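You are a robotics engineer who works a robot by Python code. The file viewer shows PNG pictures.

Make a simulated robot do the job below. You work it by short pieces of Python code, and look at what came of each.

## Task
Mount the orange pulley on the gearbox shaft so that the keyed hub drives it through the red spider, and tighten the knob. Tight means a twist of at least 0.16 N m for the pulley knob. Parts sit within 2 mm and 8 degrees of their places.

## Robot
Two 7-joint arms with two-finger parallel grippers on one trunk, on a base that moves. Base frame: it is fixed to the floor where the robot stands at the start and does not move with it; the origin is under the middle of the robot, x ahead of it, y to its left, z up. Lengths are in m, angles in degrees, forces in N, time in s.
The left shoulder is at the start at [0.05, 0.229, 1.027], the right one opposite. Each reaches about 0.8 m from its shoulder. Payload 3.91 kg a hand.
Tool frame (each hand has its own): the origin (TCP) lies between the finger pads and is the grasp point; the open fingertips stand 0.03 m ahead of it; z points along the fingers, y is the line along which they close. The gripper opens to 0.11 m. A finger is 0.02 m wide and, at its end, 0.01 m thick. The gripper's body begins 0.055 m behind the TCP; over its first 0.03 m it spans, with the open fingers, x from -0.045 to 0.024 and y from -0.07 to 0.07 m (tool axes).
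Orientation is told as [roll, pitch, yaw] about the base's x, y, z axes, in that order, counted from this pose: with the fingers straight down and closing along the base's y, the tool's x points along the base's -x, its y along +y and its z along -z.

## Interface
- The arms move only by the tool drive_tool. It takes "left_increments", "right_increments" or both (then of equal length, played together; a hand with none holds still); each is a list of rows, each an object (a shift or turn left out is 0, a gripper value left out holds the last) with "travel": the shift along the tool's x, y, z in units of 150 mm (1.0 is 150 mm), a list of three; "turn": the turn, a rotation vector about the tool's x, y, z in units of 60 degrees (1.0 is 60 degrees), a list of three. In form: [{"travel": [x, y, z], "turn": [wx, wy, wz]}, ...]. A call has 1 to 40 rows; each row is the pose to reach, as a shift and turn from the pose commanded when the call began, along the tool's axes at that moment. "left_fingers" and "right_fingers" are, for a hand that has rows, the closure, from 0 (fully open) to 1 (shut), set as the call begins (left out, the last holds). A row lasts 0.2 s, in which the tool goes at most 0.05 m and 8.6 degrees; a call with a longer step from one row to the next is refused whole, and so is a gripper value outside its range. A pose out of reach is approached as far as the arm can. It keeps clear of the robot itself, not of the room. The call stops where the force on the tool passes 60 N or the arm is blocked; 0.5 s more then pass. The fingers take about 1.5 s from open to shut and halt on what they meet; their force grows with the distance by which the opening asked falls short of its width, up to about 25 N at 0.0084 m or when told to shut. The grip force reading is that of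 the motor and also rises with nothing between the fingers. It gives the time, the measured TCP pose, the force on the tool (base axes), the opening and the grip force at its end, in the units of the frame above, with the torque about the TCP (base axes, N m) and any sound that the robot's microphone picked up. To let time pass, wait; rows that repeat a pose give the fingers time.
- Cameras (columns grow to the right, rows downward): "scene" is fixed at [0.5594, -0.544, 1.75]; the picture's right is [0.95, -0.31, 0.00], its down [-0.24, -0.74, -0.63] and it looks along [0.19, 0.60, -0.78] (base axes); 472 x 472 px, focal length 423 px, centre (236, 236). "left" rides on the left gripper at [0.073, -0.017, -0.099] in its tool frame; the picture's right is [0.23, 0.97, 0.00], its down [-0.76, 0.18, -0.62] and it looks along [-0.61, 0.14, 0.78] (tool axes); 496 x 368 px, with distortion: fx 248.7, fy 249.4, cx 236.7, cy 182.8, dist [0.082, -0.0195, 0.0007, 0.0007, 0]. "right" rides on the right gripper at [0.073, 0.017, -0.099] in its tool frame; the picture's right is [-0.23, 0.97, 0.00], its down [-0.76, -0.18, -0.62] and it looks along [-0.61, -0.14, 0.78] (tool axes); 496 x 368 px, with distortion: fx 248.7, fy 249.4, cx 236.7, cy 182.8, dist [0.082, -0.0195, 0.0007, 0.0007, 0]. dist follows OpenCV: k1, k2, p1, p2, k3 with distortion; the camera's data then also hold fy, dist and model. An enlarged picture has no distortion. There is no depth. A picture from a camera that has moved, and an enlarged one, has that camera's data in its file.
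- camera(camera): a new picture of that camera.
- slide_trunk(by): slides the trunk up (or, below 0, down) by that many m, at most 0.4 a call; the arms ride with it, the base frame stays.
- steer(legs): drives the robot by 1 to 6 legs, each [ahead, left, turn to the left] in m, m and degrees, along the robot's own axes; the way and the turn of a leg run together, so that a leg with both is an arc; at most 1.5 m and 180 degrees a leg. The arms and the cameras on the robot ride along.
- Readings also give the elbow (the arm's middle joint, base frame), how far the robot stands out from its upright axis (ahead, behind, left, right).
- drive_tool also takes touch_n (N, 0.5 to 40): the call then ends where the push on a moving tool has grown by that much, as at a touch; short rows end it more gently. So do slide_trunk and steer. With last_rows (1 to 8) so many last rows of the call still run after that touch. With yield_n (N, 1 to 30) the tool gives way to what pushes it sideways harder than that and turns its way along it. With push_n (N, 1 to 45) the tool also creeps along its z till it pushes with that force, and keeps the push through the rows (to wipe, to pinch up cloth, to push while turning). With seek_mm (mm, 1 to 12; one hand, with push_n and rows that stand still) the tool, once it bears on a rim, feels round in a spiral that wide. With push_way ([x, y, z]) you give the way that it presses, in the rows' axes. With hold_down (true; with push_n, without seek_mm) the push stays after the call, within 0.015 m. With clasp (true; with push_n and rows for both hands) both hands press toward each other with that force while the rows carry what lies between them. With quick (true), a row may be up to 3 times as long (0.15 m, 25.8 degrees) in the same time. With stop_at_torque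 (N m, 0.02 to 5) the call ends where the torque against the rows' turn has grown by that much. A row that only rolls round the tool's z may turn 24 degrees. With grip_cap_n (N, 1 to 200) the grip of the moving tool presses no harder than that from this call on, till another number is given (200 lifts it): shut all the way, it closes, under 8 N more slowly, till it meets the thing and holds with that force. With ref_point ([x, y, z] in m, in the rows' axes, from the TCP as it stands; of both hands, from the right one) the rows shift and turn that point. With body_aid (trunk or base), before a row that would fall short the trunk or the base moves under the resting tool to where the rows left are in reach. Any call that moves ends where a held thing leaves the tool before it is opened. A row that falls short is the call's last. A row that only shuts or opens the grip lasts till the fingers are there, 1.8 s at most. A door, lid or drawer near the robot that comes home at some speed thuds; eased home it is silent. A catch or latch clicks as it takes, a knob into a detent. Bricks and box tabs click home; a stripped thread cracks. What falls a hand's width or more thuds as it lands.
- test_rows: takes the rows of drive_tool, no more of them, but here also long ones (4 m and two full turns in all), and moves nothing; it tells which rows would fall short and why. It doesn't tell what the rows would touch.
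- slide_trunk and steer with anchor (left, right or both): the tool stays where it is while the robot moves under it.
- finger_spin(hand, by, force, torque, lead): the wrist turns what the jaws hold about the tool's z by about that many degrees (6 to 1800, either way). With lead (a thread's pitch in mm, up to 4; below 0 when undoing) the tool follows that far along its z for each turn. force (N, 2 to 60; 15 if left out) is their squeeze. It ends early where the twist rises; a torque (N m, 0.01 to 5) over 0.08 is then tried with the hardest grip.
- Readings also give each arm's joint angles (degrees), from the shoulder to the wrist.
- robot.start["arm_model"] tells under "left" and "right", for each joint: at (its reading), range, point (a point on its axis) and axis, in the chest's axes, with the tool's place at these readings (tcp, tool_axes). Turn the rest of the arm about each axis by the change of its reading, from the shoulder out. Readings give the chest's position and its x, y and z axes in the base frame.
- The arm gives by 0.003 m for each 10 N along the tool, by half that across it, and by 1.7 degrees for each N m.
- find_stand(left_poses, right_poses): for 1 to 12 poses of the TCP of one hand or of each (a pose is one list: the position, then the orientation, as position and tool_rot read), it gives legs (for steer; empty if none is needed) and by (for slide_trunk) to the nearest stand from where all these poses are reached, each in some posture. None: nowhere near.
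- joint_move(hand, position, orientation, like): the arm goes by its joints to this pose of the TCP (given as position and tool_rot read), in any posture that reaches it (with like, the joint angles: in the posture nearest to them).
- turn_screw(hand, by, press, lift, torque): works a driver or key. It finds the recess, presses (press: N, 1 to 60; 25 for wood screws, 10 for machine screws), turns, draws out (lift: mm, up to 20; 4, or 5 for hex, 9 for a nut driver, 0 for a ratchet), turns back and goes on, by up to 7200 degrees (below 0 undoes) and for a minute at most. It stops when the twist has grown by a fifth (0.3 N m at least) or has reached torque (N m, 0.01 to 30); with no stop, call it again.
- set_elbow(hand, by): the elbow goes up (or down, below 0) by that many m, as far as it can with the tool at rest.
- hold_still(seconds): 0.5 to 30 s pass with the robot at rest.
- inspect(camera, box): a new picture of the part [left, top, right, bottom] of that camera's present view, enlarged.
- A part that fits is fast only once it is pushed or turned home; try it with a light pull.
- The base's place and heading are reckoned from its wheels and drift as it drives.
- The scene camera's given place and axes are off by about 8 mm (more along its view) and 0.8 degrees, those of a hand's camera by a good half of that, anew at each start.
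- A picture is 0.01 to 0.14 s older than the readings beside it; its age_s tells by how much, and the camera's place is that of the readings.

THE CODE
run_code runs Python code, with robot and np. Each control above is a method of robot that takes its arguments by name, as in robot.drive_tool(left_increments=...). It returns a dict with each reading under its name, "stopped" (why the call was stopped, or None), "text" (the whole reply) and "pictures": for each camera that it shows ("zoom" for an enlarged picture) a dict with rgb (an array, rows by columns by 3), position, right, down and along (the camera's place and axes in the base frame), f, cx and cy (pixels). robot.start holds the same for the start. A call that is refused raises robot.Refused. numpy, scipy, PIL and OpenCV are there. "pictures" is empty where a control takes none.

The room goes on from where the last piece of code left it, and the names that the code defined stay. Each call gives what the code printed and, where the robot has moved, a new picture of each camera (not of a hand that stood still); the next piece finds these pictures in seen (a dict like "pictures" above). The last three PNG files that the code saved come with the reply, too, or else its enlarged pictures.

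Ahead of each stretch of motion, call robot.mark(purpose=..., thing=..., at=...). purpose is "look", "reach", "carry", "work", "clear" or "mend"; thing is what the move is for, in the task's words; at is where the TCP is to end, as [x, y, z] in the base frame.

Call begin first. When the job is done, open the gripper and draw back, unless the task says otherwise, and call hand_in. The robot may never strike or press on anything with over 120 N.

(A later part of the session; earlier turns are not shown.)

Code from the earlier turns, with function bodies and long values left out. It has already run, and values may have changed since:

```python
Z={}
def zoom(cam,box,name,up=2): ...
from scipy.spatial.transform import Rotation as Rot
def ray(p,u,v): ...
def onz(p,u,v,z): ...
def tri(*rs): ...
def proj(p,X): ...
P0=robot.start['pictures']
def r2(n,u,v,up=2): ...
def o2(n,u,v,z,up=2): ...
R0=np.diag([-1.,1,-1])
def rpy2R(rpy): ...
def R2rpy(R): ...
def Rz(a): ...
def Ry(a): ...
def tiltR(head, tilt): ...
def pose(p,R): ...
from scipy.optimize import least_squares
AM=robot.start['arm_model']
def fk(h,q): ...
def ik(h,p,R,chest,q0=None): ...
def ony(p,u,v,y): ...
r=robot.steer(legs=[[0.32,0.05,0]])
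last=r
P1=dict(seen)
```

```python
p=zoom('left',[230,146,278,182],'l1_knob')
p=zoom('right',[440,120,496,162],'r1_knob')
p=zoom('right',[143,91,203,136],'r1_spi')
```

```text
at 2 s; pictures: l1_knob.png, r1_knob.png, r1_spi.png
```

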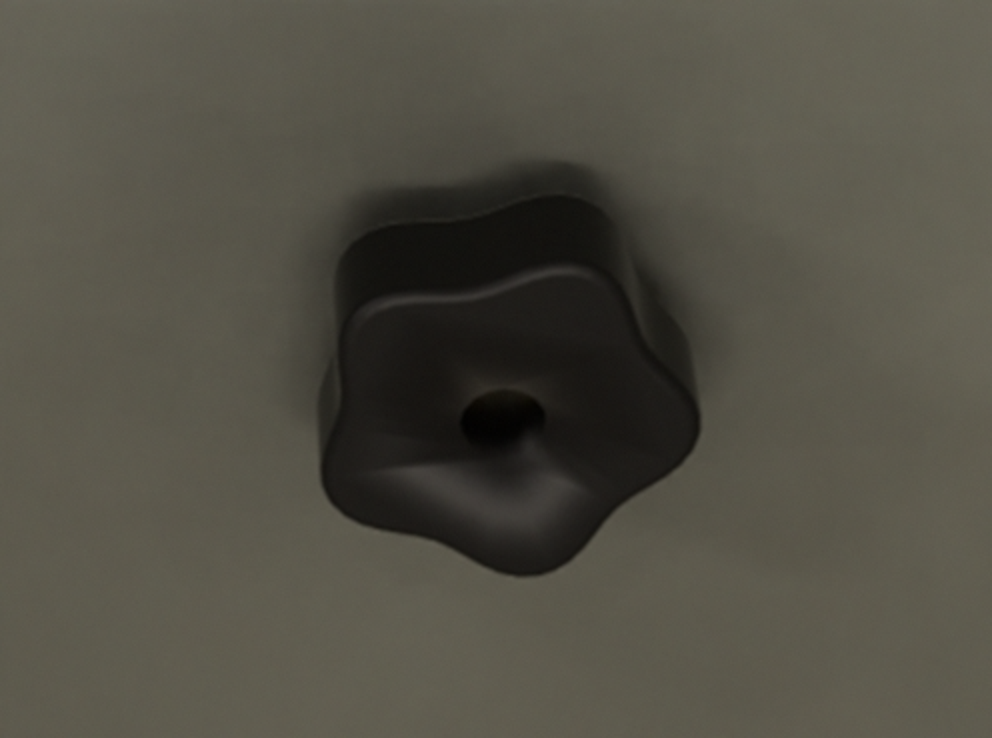

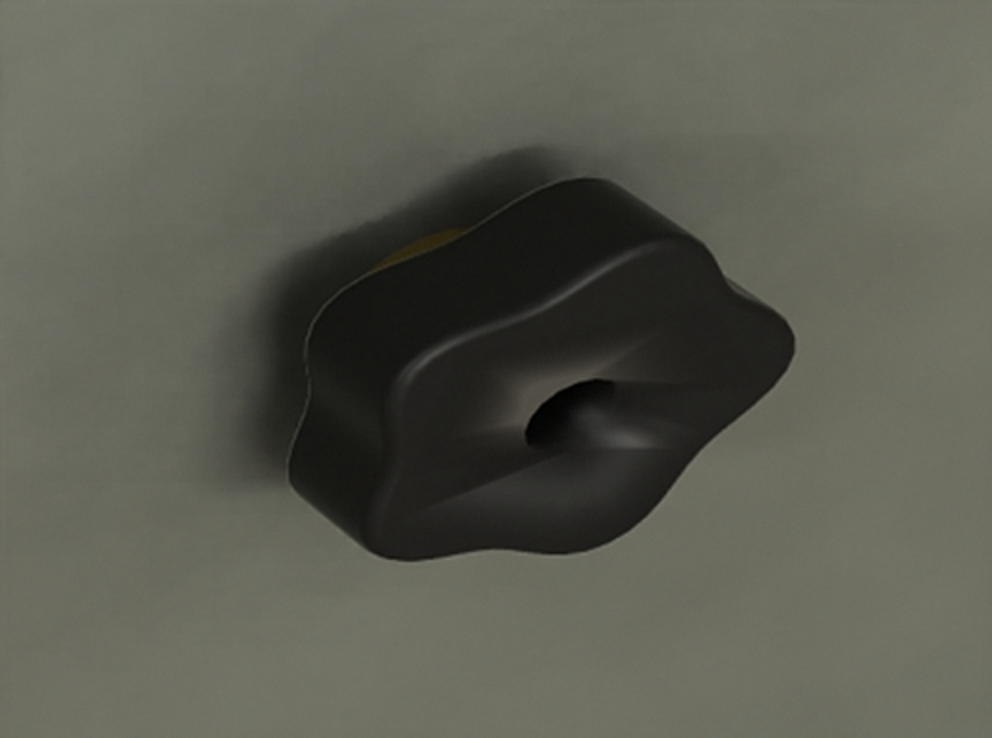

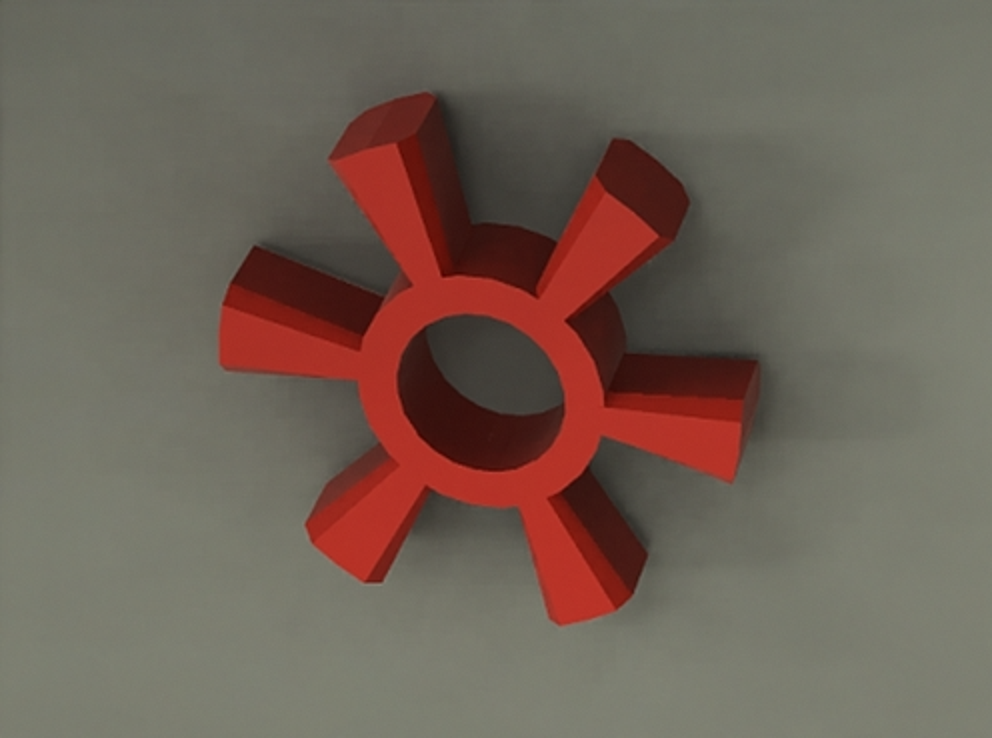

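```python
print('key top',tri(r2('l1_shaft',519,261),r2('r1_shaft',387,266)))
print('key bot',tri(r2('l1_shaft',551,199),r2('r1_shaft',317,191)))
print('knob',tri(r2('l1_knob',503,419),r2('r1_knob',571,416)))
print('stud',tri(r2('l1_shaft',354,686),r2('z_shaft',469,261)))
print('hub',tri(r2('r1_hub',492,422),r2('z_hub2',484,450)), tri(r2('r1_hub',492,422),ray(P1['left'],42,100)))
print('spi',tri(r2('r1_spi',482,392),r2('z_spi',476,455)))
def circ(pts):
    pts=np.array(pts)[:,:2];A=np.c_[2*pts,np.ones(len(pts))];b=(pts**2).sum(1)
    s=np.linalg.lstsq(A,b,rcond=None)[0];r=np.sqrt(s[2]+s[:2]@s[:2])
    return s[:2],r,np.std(np.linalg.norm(pts-s[:2],axis=1))
def ang(v): return float(np.degrees(np.arctan2(v[1],v[0])))
zb=0.883
c,rr,e=circ([o2('l1_shaft',*q,zb) for q in [(520,99),(420,130),(374,230),(430,360),(585,422),(690,378),(728,285),(660,155)]]);print(c,rr,e)
k=o2('l1_shaft',551,199,zb);print(k,ang(k[:2]-c),np.linalg.norm(k[:2]-c), o2('l1_shaft',533,196,zb),o2('l1_shaft',570,201,zb))
for z in [.895,.90,.905]: 
    k=o2('l1_shaft',519,261,z);print(z,ang(k[:2]-c),np.linalg.norm(k[:2]-c))
for z in [.97,.975,.98,.985,.99]: print(z,o2('l1_shaft',354,686,z),o2('l1_shaft',378,628,z))
zh=0.83
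c,rr,e=circ([o2('r1_hub',*q,zh) for q in [(500,223),(390,248),(260,430),(290,520),(365,580),(520,606),(620,575),(695,320),(610,248)]]);print('hub',c,rr,e)
print(circ([o2('r1_hub',*q,zh) for q in [(422,428),(490,480),(562,420),(500,364),(545,460)]]))
for q in [(387,250),(290,335),(697,320),(367,582),(602,370),(426,510),(441,348)]:
    k=o2('r1_hub',*q,zh);print(q,ang(k[:2]-c),np.linalg.norm(k[:2]-c))
for z in [.80,.805,.81]: print(z,np.linalg.norm(o2('r1_hub',492,125,z)[:2]-c))
for z in [.84,.843,.846]:
  print(z,[(round(ang(o2('r1_hub',*q,z)[:2]-c),1),round(np.linalg.norm(o2('r1_hub',*q,z)[:2]-c),4)) for q in [(377,318),(299,386),(382,653),(483,673),(716,394),(733,482)]])
zs=.816
c=o2('r1_spi',482,392,zs)[:2];print(c,[(round(ang(o2('r1_spi',*q,zs)[:2]-c),1),round(np.linalg.norm(o2('r1_spi',*q,zs)[:2]-c),4)) for q in [(366,149),(634,210),(738,452),(588,619),(340,564),(220,336)]])
```

```text
key top (array([0.8102, 0.1354, 0.8926]), [0.0022594419721169547, 0.002259441972116835])
key bot (array([0.8101, 0.1356, 0.8734]), [0.002490903952437657, 0.0024909039524377116])
knob (array([0.9041, 0.3024, 0.8153]), [0.0021610058678406016, 0.002161005867840677])
stud (array([0.8177, 0.1369, 0.9831]), [0.0005222990460615991, 0.0005222990460616974])
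hub (array([ 0.8473, -0.0751,  0.83  ]), [0.0038571815025136183, 0.0038571815025135263]) (array([ 0.8545, -0.0782,  0.8193]), [0.0034188114945223128, 0.0034188114945224624])
spi (array([ 0.7262, -0.1931,  0.8244]), [0.00343280775659311, 0.0034328077565931965])
[0.8177 0.1372] 0.023431393734960462 0.00015982858723443752
[0.8079 0.1366 0.883 ] -176.29400668558205 0.009811687337579193 [0.8081 0.1343 0.883 ] [0.8076 0.1391 0.883 ]
0.895 -162.10639501135472 0.006587189004168596
0.9 -172.85539532770358 0.009017295808699232
0.905 -178.92026457813532 0.01162806702961875
0.97 [0.8281 0.1339 0.97  ] [0.8196 0.1363 0.97  ]
0.975 [0.8244 0.1351 0.975 ] [0.816  0.1374 0.975 ]
0.98 [0.8206 0.1363 0.98  ] [0.8124 0.1386 0.98  ]
0.985 [0.8169 0.1374 0.985 ] [0.8089 0.1397 0.985 ]
0.99 [0.8132 0.1386 0.99  ] [0.8053 0.1408 0.99  ]
hub [ 0.8434 -0.0769] 0.026500654516060915 0.00019040859508990748
(array([ 0.8433, -0.0767]), np.float64(0.008040644213929318), np.float64(6.997033300742438e-05))
(387, 250) -164.39781908103484 0.026443826270295182
(290, 335) -130.3732950012339 0.02621439154364
(697, 320) 108.89188065238201 0.02649138578204688
(367, 582) -44.36992205826159 0.026314364613860313
(602, 370) 107.89429877186136 0.014233199562216702
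(426, 510) -43.40388504378225 0.01401722317760653
(441, 348) -162.02526958478103 0.01200500392666188
0.8 0.02181229166336021
0.805 0.024674298914213667
0.81 0.02754524253621723
0.84 [(-158.8, np.float64(0.025)), (-130.7, np.float64(0.0254)), (-38.7, np.float64(0.0282)), (-13.6, np.float64(0.0284)), (101.1, np.float64(0.0262)), (74.4, np.float64(0.0268))]
0.843 [(-160.8, np.float64(0.0267)), (-134.4, np.float64(0.0264)), (-41.2, np.float64(0.0262)), (-14.3, np.float64(0.0261)), (105.4, np.float64(0.0266)), (78.9, np.float64(0.0263))]
0.846 [(-162.6, np.float64(0.0284)), (-137.8, np.float64(0.0276)), (-44.1, np.float64(0.0243)), (-15.0, np.float64(0.0238)), (109.6, np.float64(0.0272)), (83.6, np.float64(0.0259))]
[ 0.7257 -0.1966] [(-176.7, np.float64(0.0265)), (123.4, np.float64(0.0265)), (62.5, np.float64(0.0264)), (2.8, np.float64(0.0266)), (-56.4, np.float64(0.0264)), (-116.2, np.float64(0.0265))]
at 2 s; pictures: none, as the robot has not moved
```

```python
from scipy.spatial.transform import Slerp
from scipy.interpolate import PchipInterpolator
def cur(h): return np.array(last[h+'_position']),rpy2R(last[h+'_tool_rot'])
def row(h,p,R):
    p0,Rc=cur(h)
    return {"travel":[float(x) for x in Rc.T@(np.array(p)-p0)/0.15],"turn":[float(x) for x in np.degrees(Rot.from_matrix(Rc.T@R).as_rotvec())/60]}
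def path(h,wps,step=0.035,astep=7.5,ease=True,n=None):
    p0,Rc=cur(h);ps=[p0]+[np.array(w[0],float) for w in wps];Rs=[Rc]+[w[1] for w in wps]
    s=[0]
    for i in range(1,len(ps)):
        s.append(s[-1]+max(np.linalg.norm(ps[i]-ps[i-1])/step,np.degrees(Rot.from_matrix(Rs[i-1].T@Rs[i]).magnitude())/astep,1e-3))
    s=np.array(s);f=PchipInterpolator(s,np.array(ps));sl=Slerp(s,Rot.from_matrix(np.array(Rs)))
    if n is None: n=int(np.ceil(s[-1]))+(1 if ease else 0)
    w=np.ones(n)
    if ease and n>2: w[0]=.55;w[-1]=.45
    t=np.minimum(np.cumsum(w)/w.sum()*s[-1],s[-1])
    return [(f(x),sl(x).as_matrix()) for x in t]
def show(r,h):
    print('t',r['time_s'],'stopped',r['stopped'],'pos',r[h+'_position'],'rot',r[h+'_tool_rot'],'F',r[h+'_wrist_force'],'T',r[h+'_ft_torque'],'gap',r[h+'_finger_gap'],'grip',r[h+'_gripper_force'],'q',r[h+'_joint angles'],'chest',r['chest position'])
    known=set(robot.start.keys())
    for l in r['text'].split('\n'):
        if l.split(':')[0] not in known: print('  >',l)
def move(h,wps,gap=None,step=0.035,astep=7.5,n=None,**kw):
    global last
    rows=[row(h,*x) for x in path(h,wps,step,astep,n=n)]
    a={h+'_increments':rows}
    if gap is not None: a[h+'_fingers']=float(np.clip(1-gap/0.11,0,1))
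    last=robot.drive_tool(**a,**kw);show(last,h);return last
T=40
def tcp_for(axis_xy,z,R,off=0.012):
    p=np.array([axis_xy[0],axis_xy[1],z]);p[:2]-=off*R[:2,2];return p
SH=np.array([0.8177,0.137]);HUB=np.array([0.846,-0.077]);SPI=np.array([0.727,-0.197]);PUL=np.array([1.036,-0.205])
seq=[(tcp_for(HUB,.92,tiltR(92,T)),tiltR(92,T)),(tcp_for(HUB,.835,tiltR(92,T)),tiltR(92,T)),(tcp_for(HUB,1.0,tiltR(80,T)),tiltR(80,T)),(tcp_for(SH,1.05,tiltR(63,T)),tiltR(63,T)),(tcp_for(SH,.91,tiltR(63,T)),tiltR(63,T)),
 (tcp_for(HUB,1.0,tiltR(60,T)),tiltR(60,T)),(tcp_for(SPI,.835,tiltR(93,T)),tiltR(93,T)),(tcp_for(SPI,.835,tiltR(33,T)),tiltR(33,T)),(tcp_for(PUL,.85,tiltR(30,T)),tiltR(30,T)),(tcp_for(PUL,.85,tiltR(55,T)),tiltR(55,T))]
print(robot.test_rows(right_increments=[row('right',*x) for x in seq])['text'])
ch=np.array(last['chest position'])
for x in seq: print(ik('right',x[0],x[1],ch,q0=np.array([75,50,-78,97,-67,66,-20.])))
```

```text
every row is in reach
(array([ 90.,  43., -83.,  83., -59.,  73., -56.]), 0.0, array([ 0.61, -0.38,  1.03]))
(array([ 74.,  42., -74.,  83., -69.,  71., -59.]), 0.0, array([ 0.6 , -0.38,  0.97]))
(array([ 95.,  45., -76.,  87., -63.,  75., -36.]), 0.0, array([ 0.6 , -0.38,  1.05]))
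(array([108.,  17., -82.,  87., -81.,  64.,  11.]), 0.0, array([ 0.66, -0.25,  1.12]))
(array([ 91.,  19., -86.,  95., -99.,  55.,  16.]), 0.0, array([ 0.67, -0.26,  1.03]))
(array([ 97.,  49., -78.,  98., -76.,  67.,  -9.]), 0.0, array([ 0.59, -0.4 ,  1.06]))
(array([ 67.,  73., -71., 107., -61.,  70., -67.]), 0.0, array([ 0.47, -0.47,  0.99]))
(array([  44.,   83.,  -53.,  135., -114.,   50.,   23.]), 0.0, array([ 0.41, -0.49,  1.  ]))
(array([ 82.,  35., -78.,  53., -90.,  53., -16.]), 0.0, array([ 0.63, -0.34,  0.99]))
(array([ 84.,  21., -73.,  19., -70.,  70., -65.]), 0.0, array([ 0.66, -0.28,  1.  ]))
at 2 s; pictures: scene
```

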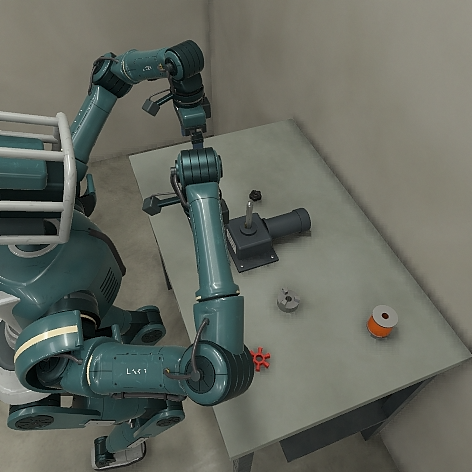

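```python
Rh=tiltR(92.3,T)
robot.mark(purpose="reach",thing="keyed hub",at=[float(x) for x in tcp_for(HUB,.838,Rh)])
move('right',[(tcp_for(HUB,.905,Rh),Rh)],gap=0.08,step=0.04)
P2=dict(seen)
r=robot.camera(camera='right');print(proj(r['pictures']['right'],np.r_[HUB,.83]))
def zat(cam,X,half,name,up=2):
    pic=robot.camera(camera=cam)['pictures'][cam];u,v=proj(pic,np.array(X,float))[0]
    H,W=pic['rgb'].shape[:2];hv=half*H/W
    u=np.clip(u,half,W-half);v=np.clip(v,hv,H-hv)
    p=zoom(cam,[int(round(u-half)),int(round(v-hv)),int(round(u+half)),int(round(v+hv))],name,up)
    if cam!='scene': p['tool']=cur(cam)
    return p
zat('right',np.r_[HUB,.83],60,'r2_hub');
```

```text
t 5.7 stopped None pos [0.8456, -0.0853, 0.9043] rot [-0.2, 39.9, -87.8] F [-0.4, -1.0, 1.2] T [0.0, 0.03, -0.01] gap 0.08 grip 0.2 q [94.2, 44.2, -92.3, 83.2, -53.3, 68.2, -59.5] chest [0.3185, 0.0478, 1.027]
  > right joints allow a turn about the tool's z of: [260.0, -120.0]
[[250.732  169.1241]]
at 6 s; pictures: scene, right, r2_hub.png
```

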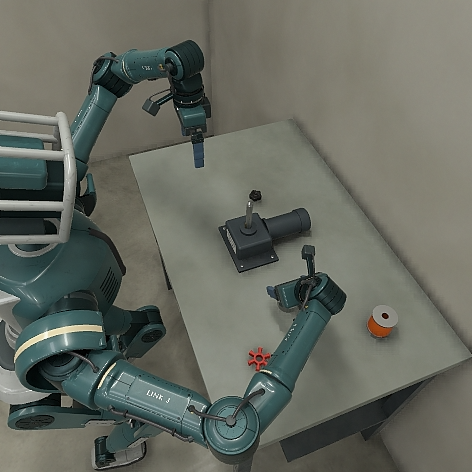

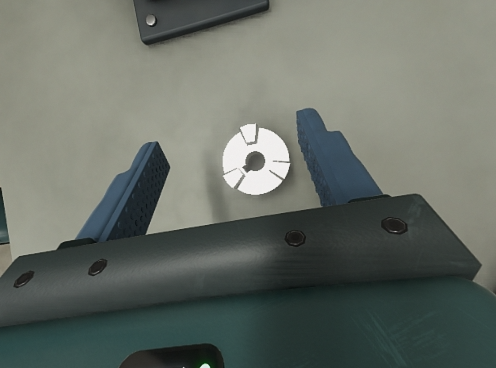

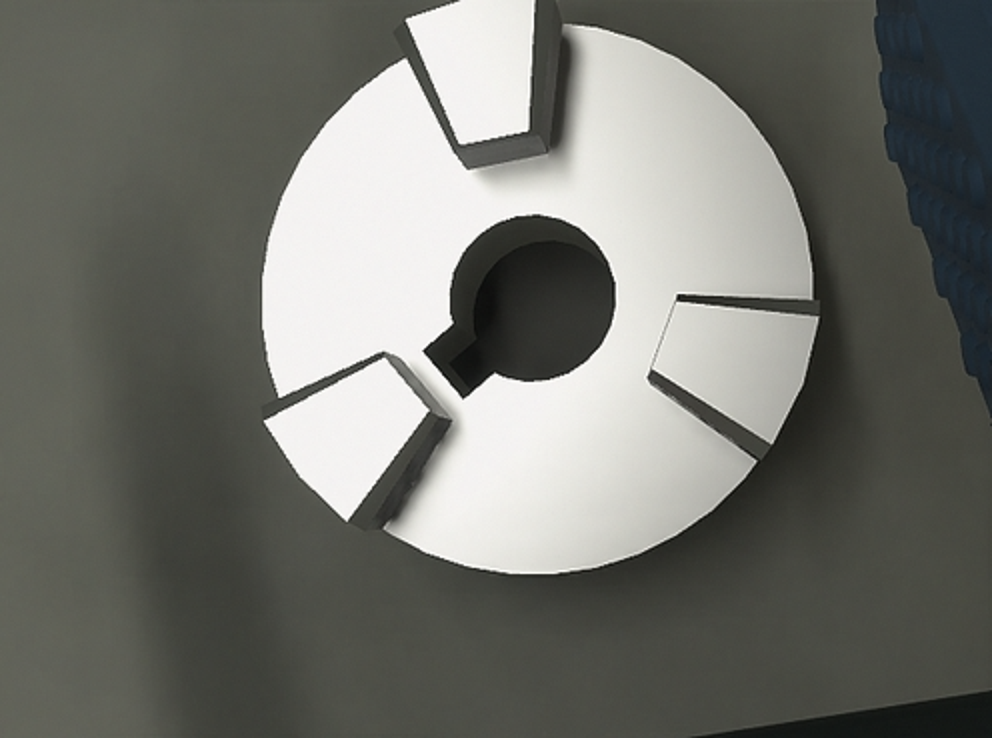

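```python
for n,b in [('r2_fL',[120,130,184,178]),('r2_fR',[280,100,344,148]),('r2_bolt',[125,0,189,48])]:
    p=zoom('right',b,n);p['tool']=cur('right')
print(tri(r2('r1_hub',492,422),r2('r2_hub',533,298)))
```

```text
(array([ 0.8491, -0.0738,  0.8227]), [0.003562481765864981, 0.003562481765864991])
at 6 s; pictures: r2_fL.png, r2_fR.png, r2_bolt.png
```

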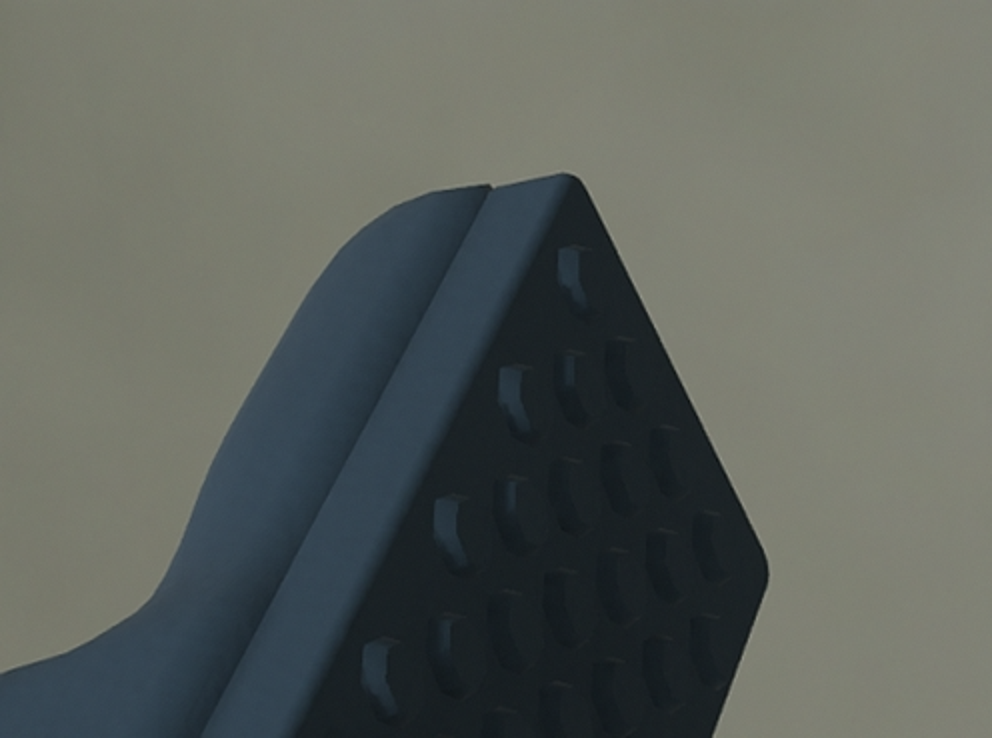

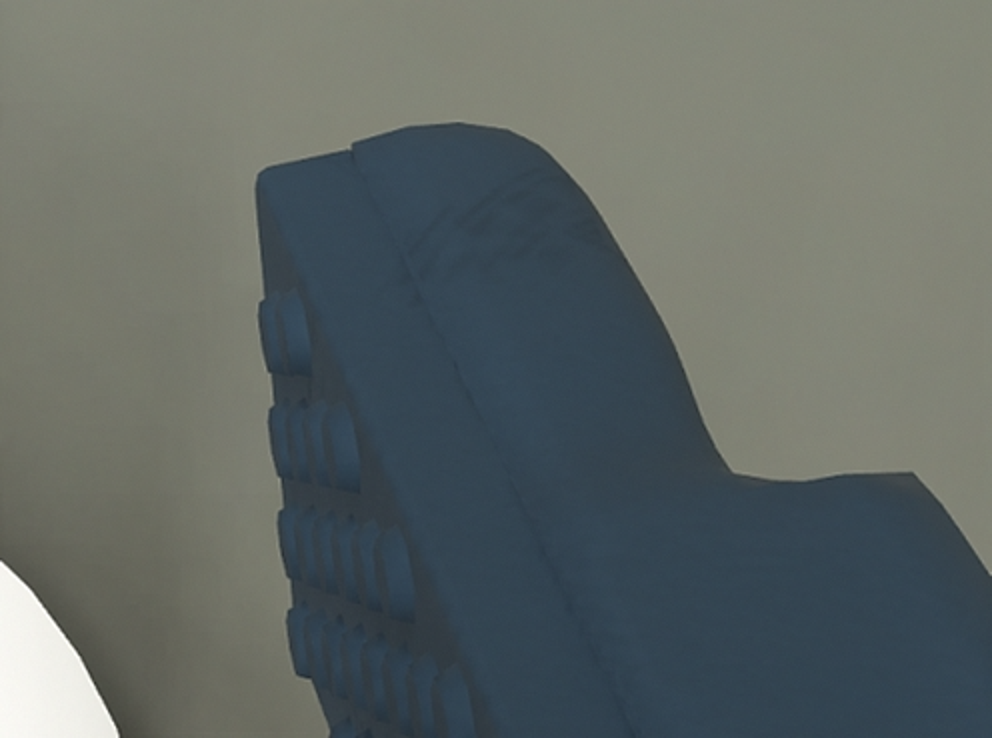

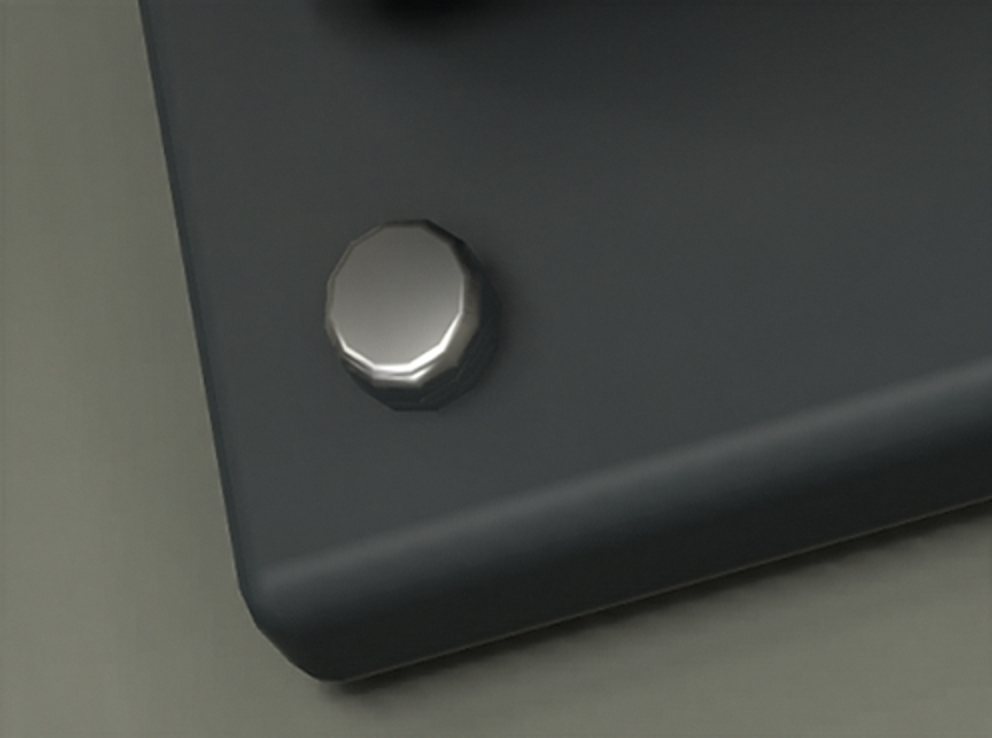

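```python
for n,b in [('l1_hub',[12,72,80,122]),('l1_plate',[112,52,240,148]),('l1_fR',[300,142,364,190])]:
    p=zoom('left',b,n);p['tool']=cur('left')
print(Z['l1_hub']['position'],Z['l1_shaft']['position'],Z['l1_hub']['along'],Z['l1_shaft']['along'])
pt,Rt=cur('right')
for n,q,y in [('r2_fL',(577,170),.04),('r2_fL',(773,574),.04),('r2_fR',(256,170),.04)]:
    o,d=r2(n,*q);o=Rt.T@(o-pt);d=Rt.T@d
    y=y*np.sign(d[1]);print(o,o+d*(y-o[1])/d[1],o+d*(0.03-o[2])/d[2])
```

```text
[0.6257 0.198  1.2425] [0.6254 0.1979 1.2423] [ 0.6078  0.1438 -0.7809] [ 0.6076  0.1439 -0.7811]
[ 0.0729  0.0162 -0.1002] [ 0.0185 -0.04    0.0188] [ 0.0134 -0.0453  0.03  ]
[ 0.0729  0.0162 -0.1002] [ 0.0009 -0.04    0.0188] [-0.0058 -0.0453  0.03  ]
[ 0.0729  0.0162 -0.1002] [-0.0025  0.04    0.0645] [0.0133 0.035  0.03  ]
at 6 s; pictures: l1_hub.png, l1_plate.png, l1_fR.png
```

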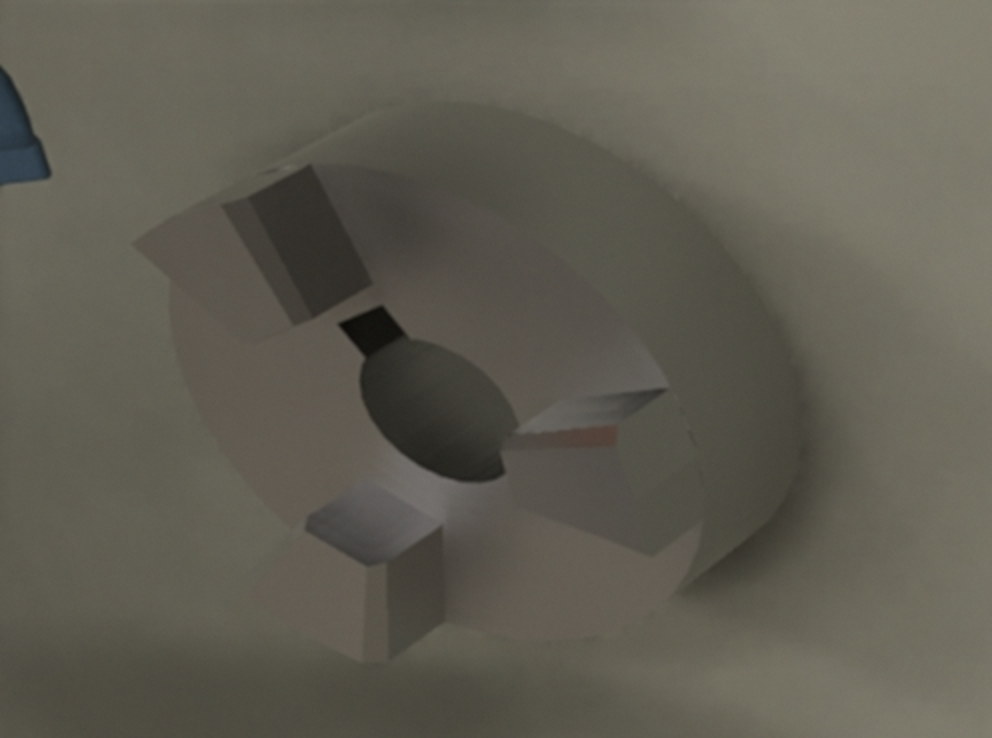

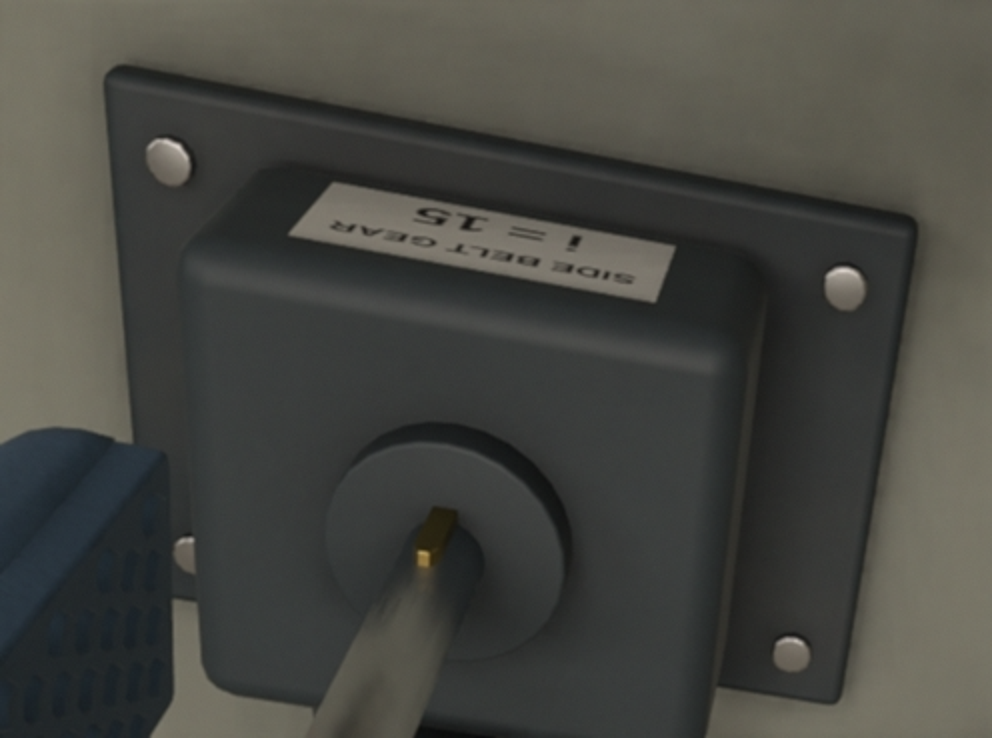

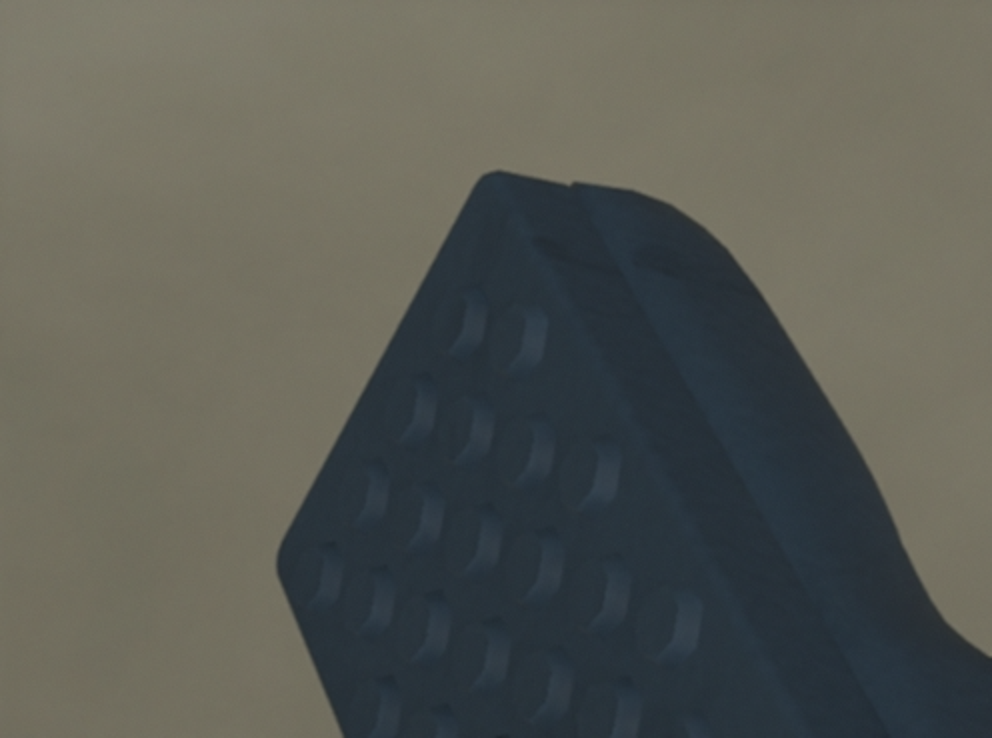

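```python
Z['l1_shaft']['tool']=Z['l1_hub']['tool']
Z['P1r']=P1['right'];Z['P1r']['tool']=(np.array([0.6514,-0.0672,1.1204]),rpy2R([0.1,-0.1,0.2]))
def camof(n): return 'scene' if n.startswith('z_') or n.startswith('s') else ('left' if n[0]=='l' else 'right')
UP={'z_gear':1,'z_pul':1,'P1r':1}
OBS=[('keytop','l1_shaft',519,261),('keytop','r1_shaft',387,266),('keytop','z_shaft',388,626),
('keybot','l1_shaft',551,199),('keybot','r1_shaft',317,191),
('knob','l1_knob',503,419),('knob','r1_knob',571,416),('knob','z_shaft',568,138),
('stud','l1_shaft',354,686),('stud','z_shaft',469,261),
('hub','r1_hub',492,422),('hub','z_hub2',484,450),('hub','r2_hub',533,298),('hub','l1_hub',440,410),
('kw1','r2_hub',424,351),('kw1','l1_hub',383,305),('kw1','r1_hub',441,348),('kw2','r2_hub',464,399),('kw2','l1_hub',338,323),
('j1','r1_hub',387,250),('j1','l1_hub',312,165),('j2','r1_hub',697,320),('j2','l1_hub',668,388),('j2','z_hub2',338,300),
('spi','r1_spi',482,392),('spi','z_spi',476,455),
('b1','r2_bolt',397,296),('b1','l1_plate',166,163),('b1','z_gear',159.5,389),
('b2','l1_plate',844,290),('b2','z_shaft',37,708),('b2','P1r',426,79.5),
]
# finger corners: picture,u,v,sx,sy,gap
FOBS=[('r2_fL',577,170,1,-1,.08),('r2_fL',773,574,-1,-1,.08),('r2_fR',256,170,1,1,.08),('l1_fR',486,168,1,1,.11),('l1_fR',273,564,-1,1,.11),('l1_shaft',140,109,1,-1,.11),('l1_shaft',150,474,-1,-1,.11)]
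CAL={c:np.zeros(6) for c in ['scene','left','right']}
def corr(n,cal=None):
    p=dict(Z[n]);x=(CAL if cal is None else cal)[camof(n)]
    M=np.stack([p['right'],p['down'],p['along']],1)
    p['position']=p['position']+M@x[:3];M=M@Rot.from_rotvec(x[3:]).as_matrix()
    p['right'],p['down'],p['along']=M.T;return p
def uv(n,u,v): up=UP.get(n,2);return np.array([(u+.5)/up-.5,(v+.5)/up-.5])
def rc(n,u,v): return ray(corr(n),*uv(n,u,v))
def oc(n,u,v,z): return onz(corr(n),*uv(n,u,v),z)
def BA(verbose=True):
    global CAL,PT
    names=sorted({o[0] for o in OBS})
    X0=[tri(*[rc(*o[1:]) for o in OBS if o[0]==k])[0] for k in names]
    def unp(x): return {'scene':x[:6],'left':x[6:12],'right':x[12:18]},x[18:22],dict(zip(names,x[22:].reshape(-1,3)))
    def f(x):
        cal,fg,X=unp(x);res=[];pc={n:corr(n,cal) for n in {o[1] for o in OBS}|{o[0] for o in FOBS}}
        for k,n,u,v in OBS:
            p=pc[n];dd=(X[k]-p['position'])@p['along']
            res+=list((proj(p,X[k])[0]-uv(n,u,v))/p['f']*dd/0.0004)
        for n,u,v,sx,sy,g in FOBS:
            p=pc[n];t,R=p['tool'];Xf=t+R@np.array([fg[3]+sx*(0.0097+fg[0]),sy*(g/2+0.0002+fg[1]),0.03+fg[2]]);dd=(Xf-p['position'])@p['along']
            res+=list((proj(p,Xf)[0]-uv(n,u,v))/p['f']*dd/0.0003)
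        res+=list(cal['scene']/np.array([.008,.008,.012,.012,.012,.012]))
        for c in ['left','right']: res+=list(cal[c]/np.array([.004,.004,.006,.007,.007,.007]))
        res+=list(fg/np.array([.0005,.0004,.002,.0005]))
        return np.array(res)
    s=least_squares(f,np.r_[np.zeros(22),np.ravel(X0)],x_scale=0.001,loss='soft_l1',f_scale=2)
    CAL,fg,PT=unp(s.x)
    sd=np.sqrt(np.diag(np.linalg.inv(s.jac.T@s.jac)));_,fsd,Xsd=unp(sd)
    if verbose:
        print(CAL,'finger',fg,fsd)
        for k in names: print(k,PT[k],Xsd[k])
        print('big res',[(o[:2],s.fun[2*i:2*i+2].round(1)) for i,o in enumerate(OBS+FOBS) if np.abs(s.fun[2*i:2*i+2]).max()>1.2])
BA()
zh=PT['hub'][2]
print(circ([oc('r2_hub',*q,zh) for q in [(262,300),(330,117),(580,23),(720,92),(812,270),(700,520),(540,573),(400,537)]]))
print(ang((oc('r2_hub',424,351,zh)+oc('r2_hub',464,399,zh))/2-oc('r2_hub',533,298,zh)))
c,rr,e=circ([oc('r1_hub',*q,zh) for q in [(500,223),(390,248),(260,430),(290,520),(365,580),(520,606),(620,575),(695,320),(610,248)]]);print('hub',c,rr,e)
for dz in [.02,.022,.024]: print(dz,np.linalg.norm(oc('r1_hub',492,125,zh-dz)[:2]-c))
```

```text
{'scene': array([-0.0009,  0.0051, -0.0085,  0.0017,  0.003 , -0.0025]), 'left': array([ 0.0015, -0.0003,  0.004 ,  0.0036,  0.0005,  0.0004]), 'right': array([ 0.0063,  0.0012,  0.0007, -0.0063, -0.0018, -0.0035])} finger [-0.      0.0001 -0.0003  0.    ] [0.0001 0.0003 0.0013 0.0005]
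b1 [0.7783 0.0653 0.8124] [0.0005 0.0008 0.0013]
b2 [0.7709 0.2073 0.8118] [0.0008 0.0008 0.0014]
hub [ 0.8552 -0.0734  0.8213] [0.0004 0.0008 0.0016]
j1 [ 0.8288 -0.0806  0.822 ] [0.0007 0.0008 0.0019]
j2 [ 0.8464 -0.0478  0.8213] [0.0005 0.0008 0.0016]
keybot [0.8094 0.1382 0.8771] [0.0007 0.0007 0.0015]
keytop [0.8093 0.1381 0.8966] [0.0007 0.0006 0.0014]
knob [0.9015 0.3019 0.8199] [0.0012 0.0011 0.0017]
kw1 [ 0.8438 -0.0771  0.8212] [0.0004 0.0008 0.0017]
kw2 [ 0.8471 -0.0824  0.8212] [0.0004 0.0008 0.0018]
spi [ 0.7326 -0.1942  0.8132] [0.0007 0.0008 0.0019]
stud [0.8207 0.1384 0.9768] [0.0008 0.0006 0.0015]
big res [(('knob', 'r1_knob'), array([-0.5, -1.5])), (('b2', 'P1r'), array([0.8, 1.6]))]
(array([ 0.8551, -0.0734]), np.float64(0.027352765258249027), np.float64(0.00013537307799369244))
-147.2127837616573
hub [ 0.8554 -0.0733] 0.027285047810972896 0.00018717773411557414
0.02 0.028578237481644703
0.022 0.027411627247352785
0.024 0.026245964502398925
at 6 s; pictures: none, as the robot has not moved
```

```python
HUB=PT['hub'][:2].copy();OFF=0.016
Rh=tiltR(92.6,T)
pg=tcp_for(HUB,.8335,Rh,OFF)
robot.mark(purpose="reach",thing="keyed hub",at=[float(x) for x in pg])
move('right',[(pg+[0,0,.03],Rh),(pg,Rh)],step=0.02)
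zat('right',np.r_[HUB,.822],75,'r3_hub')
def grip(h,gap,**kw):
    global last
    last=robot.drive_tool(**{h+'_increments':[{"travel":[0,0,0]}],h+'_fingers':float(np.clip(1-gap/0.11,0,1))},**kw);show(last,h)
print(proj(corr('r3_hub'),PT['hub'])*2+.5)
```

```text
t 7.1 stopped None pos [0.8561, -0.0842, 0.8349] rot [-0.1, 40.0, -87.5] F [0.3, 0.0, -0.7] T [0.01, 0.03, 0.01] gap 0.08 grip 0.1 q [88.0, 42.0, -95.3, 79.5, -54.1, 62.6, -65.8] chest [0.3181, 0.0494, 1.0266]
  > right joints allow a turn about the tool's z of: [260.0, -110.0]
[[424.8138 341.9381]]
at 7 s; pictures: scene, right, r3_hub.png
```

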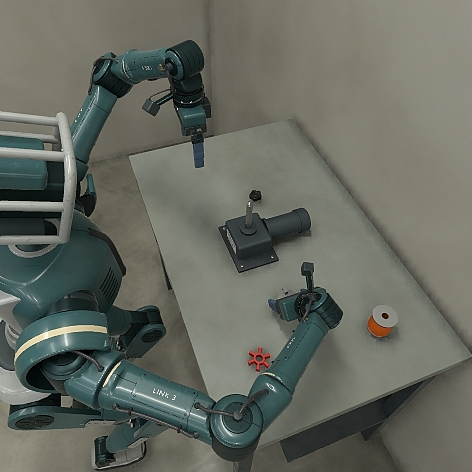

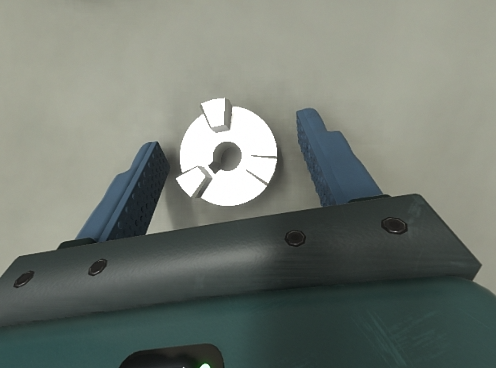

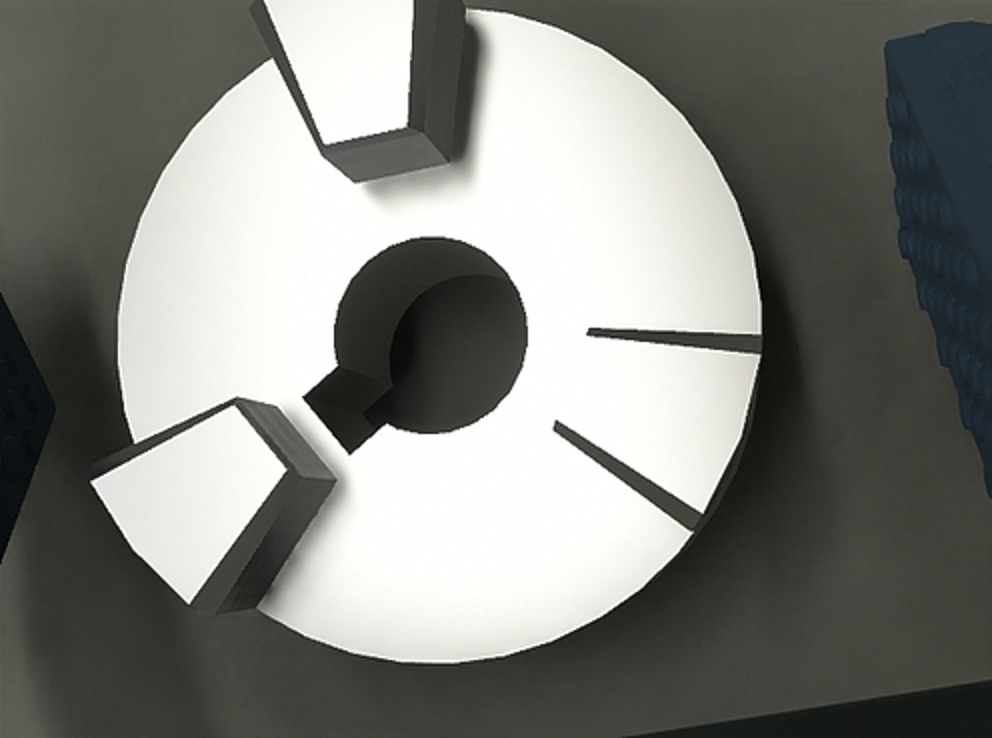

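```python
OBS+=[('hub','r3_hub',431,335),('kw1','r3_hub',303,398),('kw2','r3_hub',349,455)]
BA()
print(circ([oc('r3_hub',*q,PT['hub'][2]) for q in [(118,330),(200,120),(480,9),(655,89),(761,320),(630,600),(440,664),(275,618)]]))
grip('right',0)
zat('right',np.r_[HUB,.822],85,'r4_hub');
zoom('left',[12,62,92,122],'l4_hub');
```

```text
{'scene': array([ 0.0009,  0.0057, -0.0097,  0.0022,  0.0011, -0.002 ]), 'left': array([0.0011, 0.0001, 0.0042, 0.0054, 0.0031, 0.0012]), 'right': array([ 0.006 ,  0.0017,  0.0011, -0.0034, -0.0005, -0.0036])} finger [-0.0001  0.     -0.0004 -0.    ] [0.0001 0.0003 0.0012 0.0005]
b1 [0.778  0.0659 0.8116] [0.0005 0.0007 0.0012]
b2 [0.7705 0.208  0.8113] [0.0008 0.0007 0.0014]
hub [ 0.8553 -0.073   0.8198] [0.0003 0.0007 0.0013]
j1 [ 0.8288 -0.0802  0.8205] [0.0007 0.0008 0.0017]
j2 [ 0.8463 -0.0473  0.82  ] [0.0005 0.0007 0.0014]
keybot [0.8092 0.1388 0.8764] [0.0007 0.0005 0.0015]
keytop [0.8091 0.1386 0.896 ] [0.0006 0.0005 0.0013]
knob [0.9011 0.3028 0.8192] [0.0011 0.0009 0.0017]
kw1 [ 0.8438 -0.0767  0.8197] [0.0003 0.0007 0.0013]
kw2 [ 0.8471 -0.082   0.8197] [0.0003 0.0007 0.0014]
spi [ 0.7325 -0.1941  0.8118] [0.0007 0.0008 0.0017]
stud [0.8206 0.1388 0.9764] [0.0008 0.0005 0.0015]
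big res [(('knob', 'r1_knob'), array([-0.5, -1.3])), (('b2', 'P1r'), array([0.7, 1.7]))]
(array([ 0.8555, -0.0729]), np.float64(0.027475297678470102), np.float64(0.00010837557301519422))
t 8.3 stopped None pos [0.8561, -0.0843, 0.8349] rot [-0.1, 40.0, -87.5] F [0.2, -0.1, 0.8] T [0.0, -0.02, 0.02] gap 0.054 grip 25.1 q [88.0, 42.0, -95.3, 79.5, -54.1, 62.6, -65.7] chest [0.3181, 0.0494, 1.0266]
  > left_mean force: [0.04, 0.12, 0.17]
  > right_mean force: [0.15, -0.13, 0.12]
  > right joints allow a turn about the tool's z of: [260.0, -110.0]
at 8 s; pictures: scene, right, r4_hub.png, l4_hub.png
```

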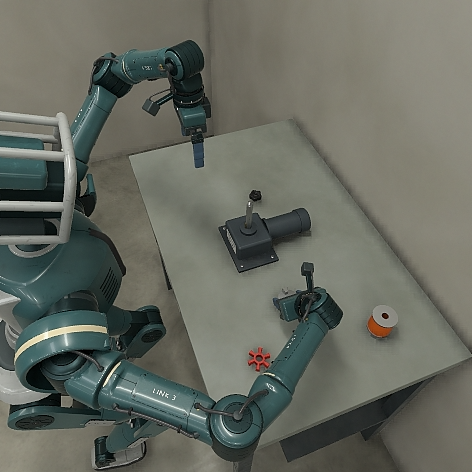

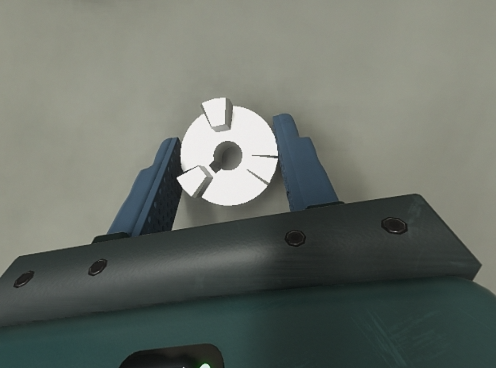

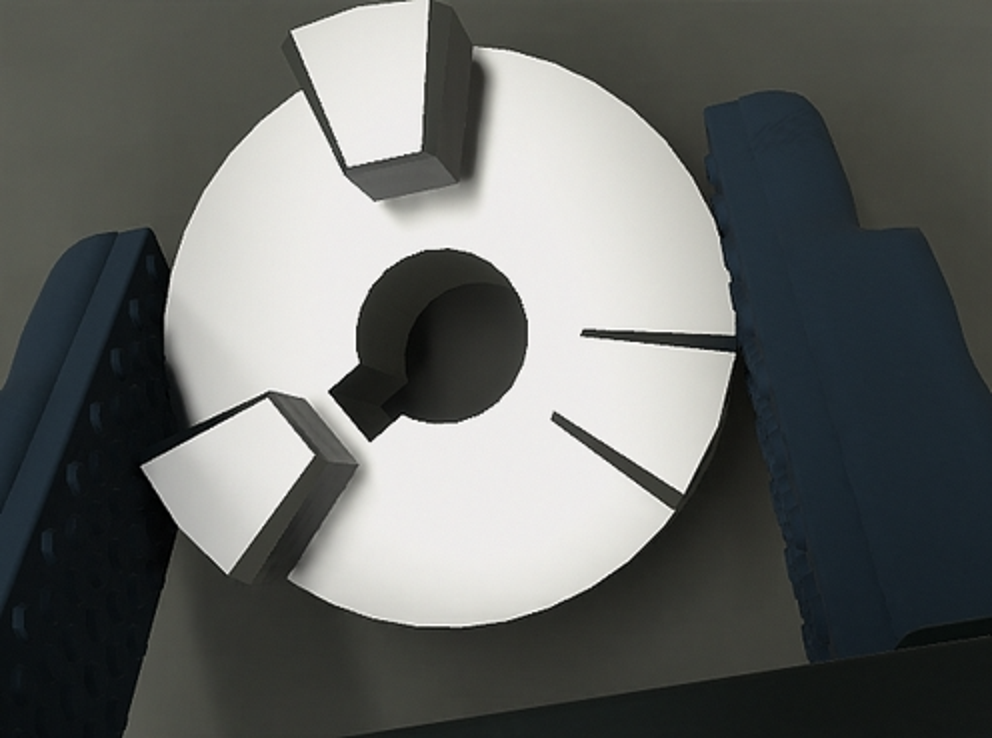

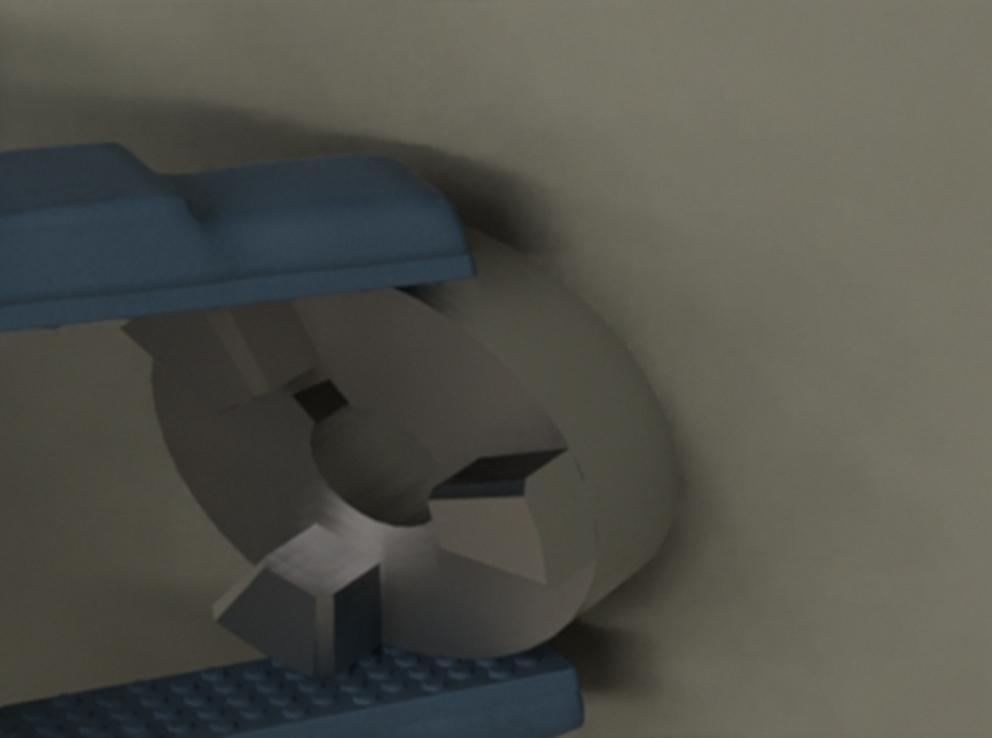

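```python
zh=0.8205
pt,Rt=cur('right')
hc=oc('r4_hub',442,336,zh)
kwa=ang((oc('r4_hub',329,391,zh)+oc('r4_hub',370,442,zh))/2-hc)
hub_t=Rt.T@(hc-pt);hub_R=Rt.copy();print(hc,kwa,hub_t)
zb=PT['keybot'][2]
c,rr,e=circ([oc('l1_shaft',*q,zb) for q in [(520,99),(420,130),(374,230),(430,360),(585,422),(690,378),(728,285),(660,155)]]);print(c,rr,e)
print('key',ang(oc('l1_shaft',551,199,zb)[:2]-c),'plate',ang(PT['b2']-PT['b1'])+90)
SH=PT['stud'][:2].copy()
Rs=Rz(-177-kwa)@Rt
def tcp_part(xy,z,R,t): return np.r_[xy,z]-R@t
pa=tcp_part(SH,1.014,Rs,hub_t);print(pa)
robot.mark(purpose="carry",thing="keyed hub",at=[float(x) for x in tcp_part(SH,.899,Rs,hub_t)])
move('right',[(pt+[0,0.003,.05],Rz(-2)@Rt),(np.array([.842,-0.01,1.0]),Rz(-16)@Rt),(np.array([.825,.075,1.05]),Rz(-26)@Rt),(pa,Rs)],step=0.035)
zat('right',np.r_[SH,1.014],85,'r5_hub');
zat('left',np.r_[SH,.96],70,'l5_hub');
```

```text
[ 0.8559 -0.0728  0.8205] -147.563101572959 [-0.0004  0.0003  0.0185]
[0.8191 0.1394] 0.023529176719602984 0.00017385630470960592
key -176.14715827781527 plate 183.03748309531807
[0.8151 0.1287 1.0284]
t 11.5 stopped None pos [0.8154, 0.1289, 1.0308] rot [-0.1, 40.1, -116.6] F [-0.6, -0.1, -3.2] T [-0.03, 0.0, 0.04] gap 0.054 grip 24.9 q [119.1, 17.3, -100.8, 88.7, -66.8, 49.5, 7.0] chest [0.3183, 0.0494, 1.0267]
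  > right joints allow a turn about the tool's z of: [220.0, -180.0]
at 12 s; pictures: scene, right, r5_hub.png, l5_hub.png
```

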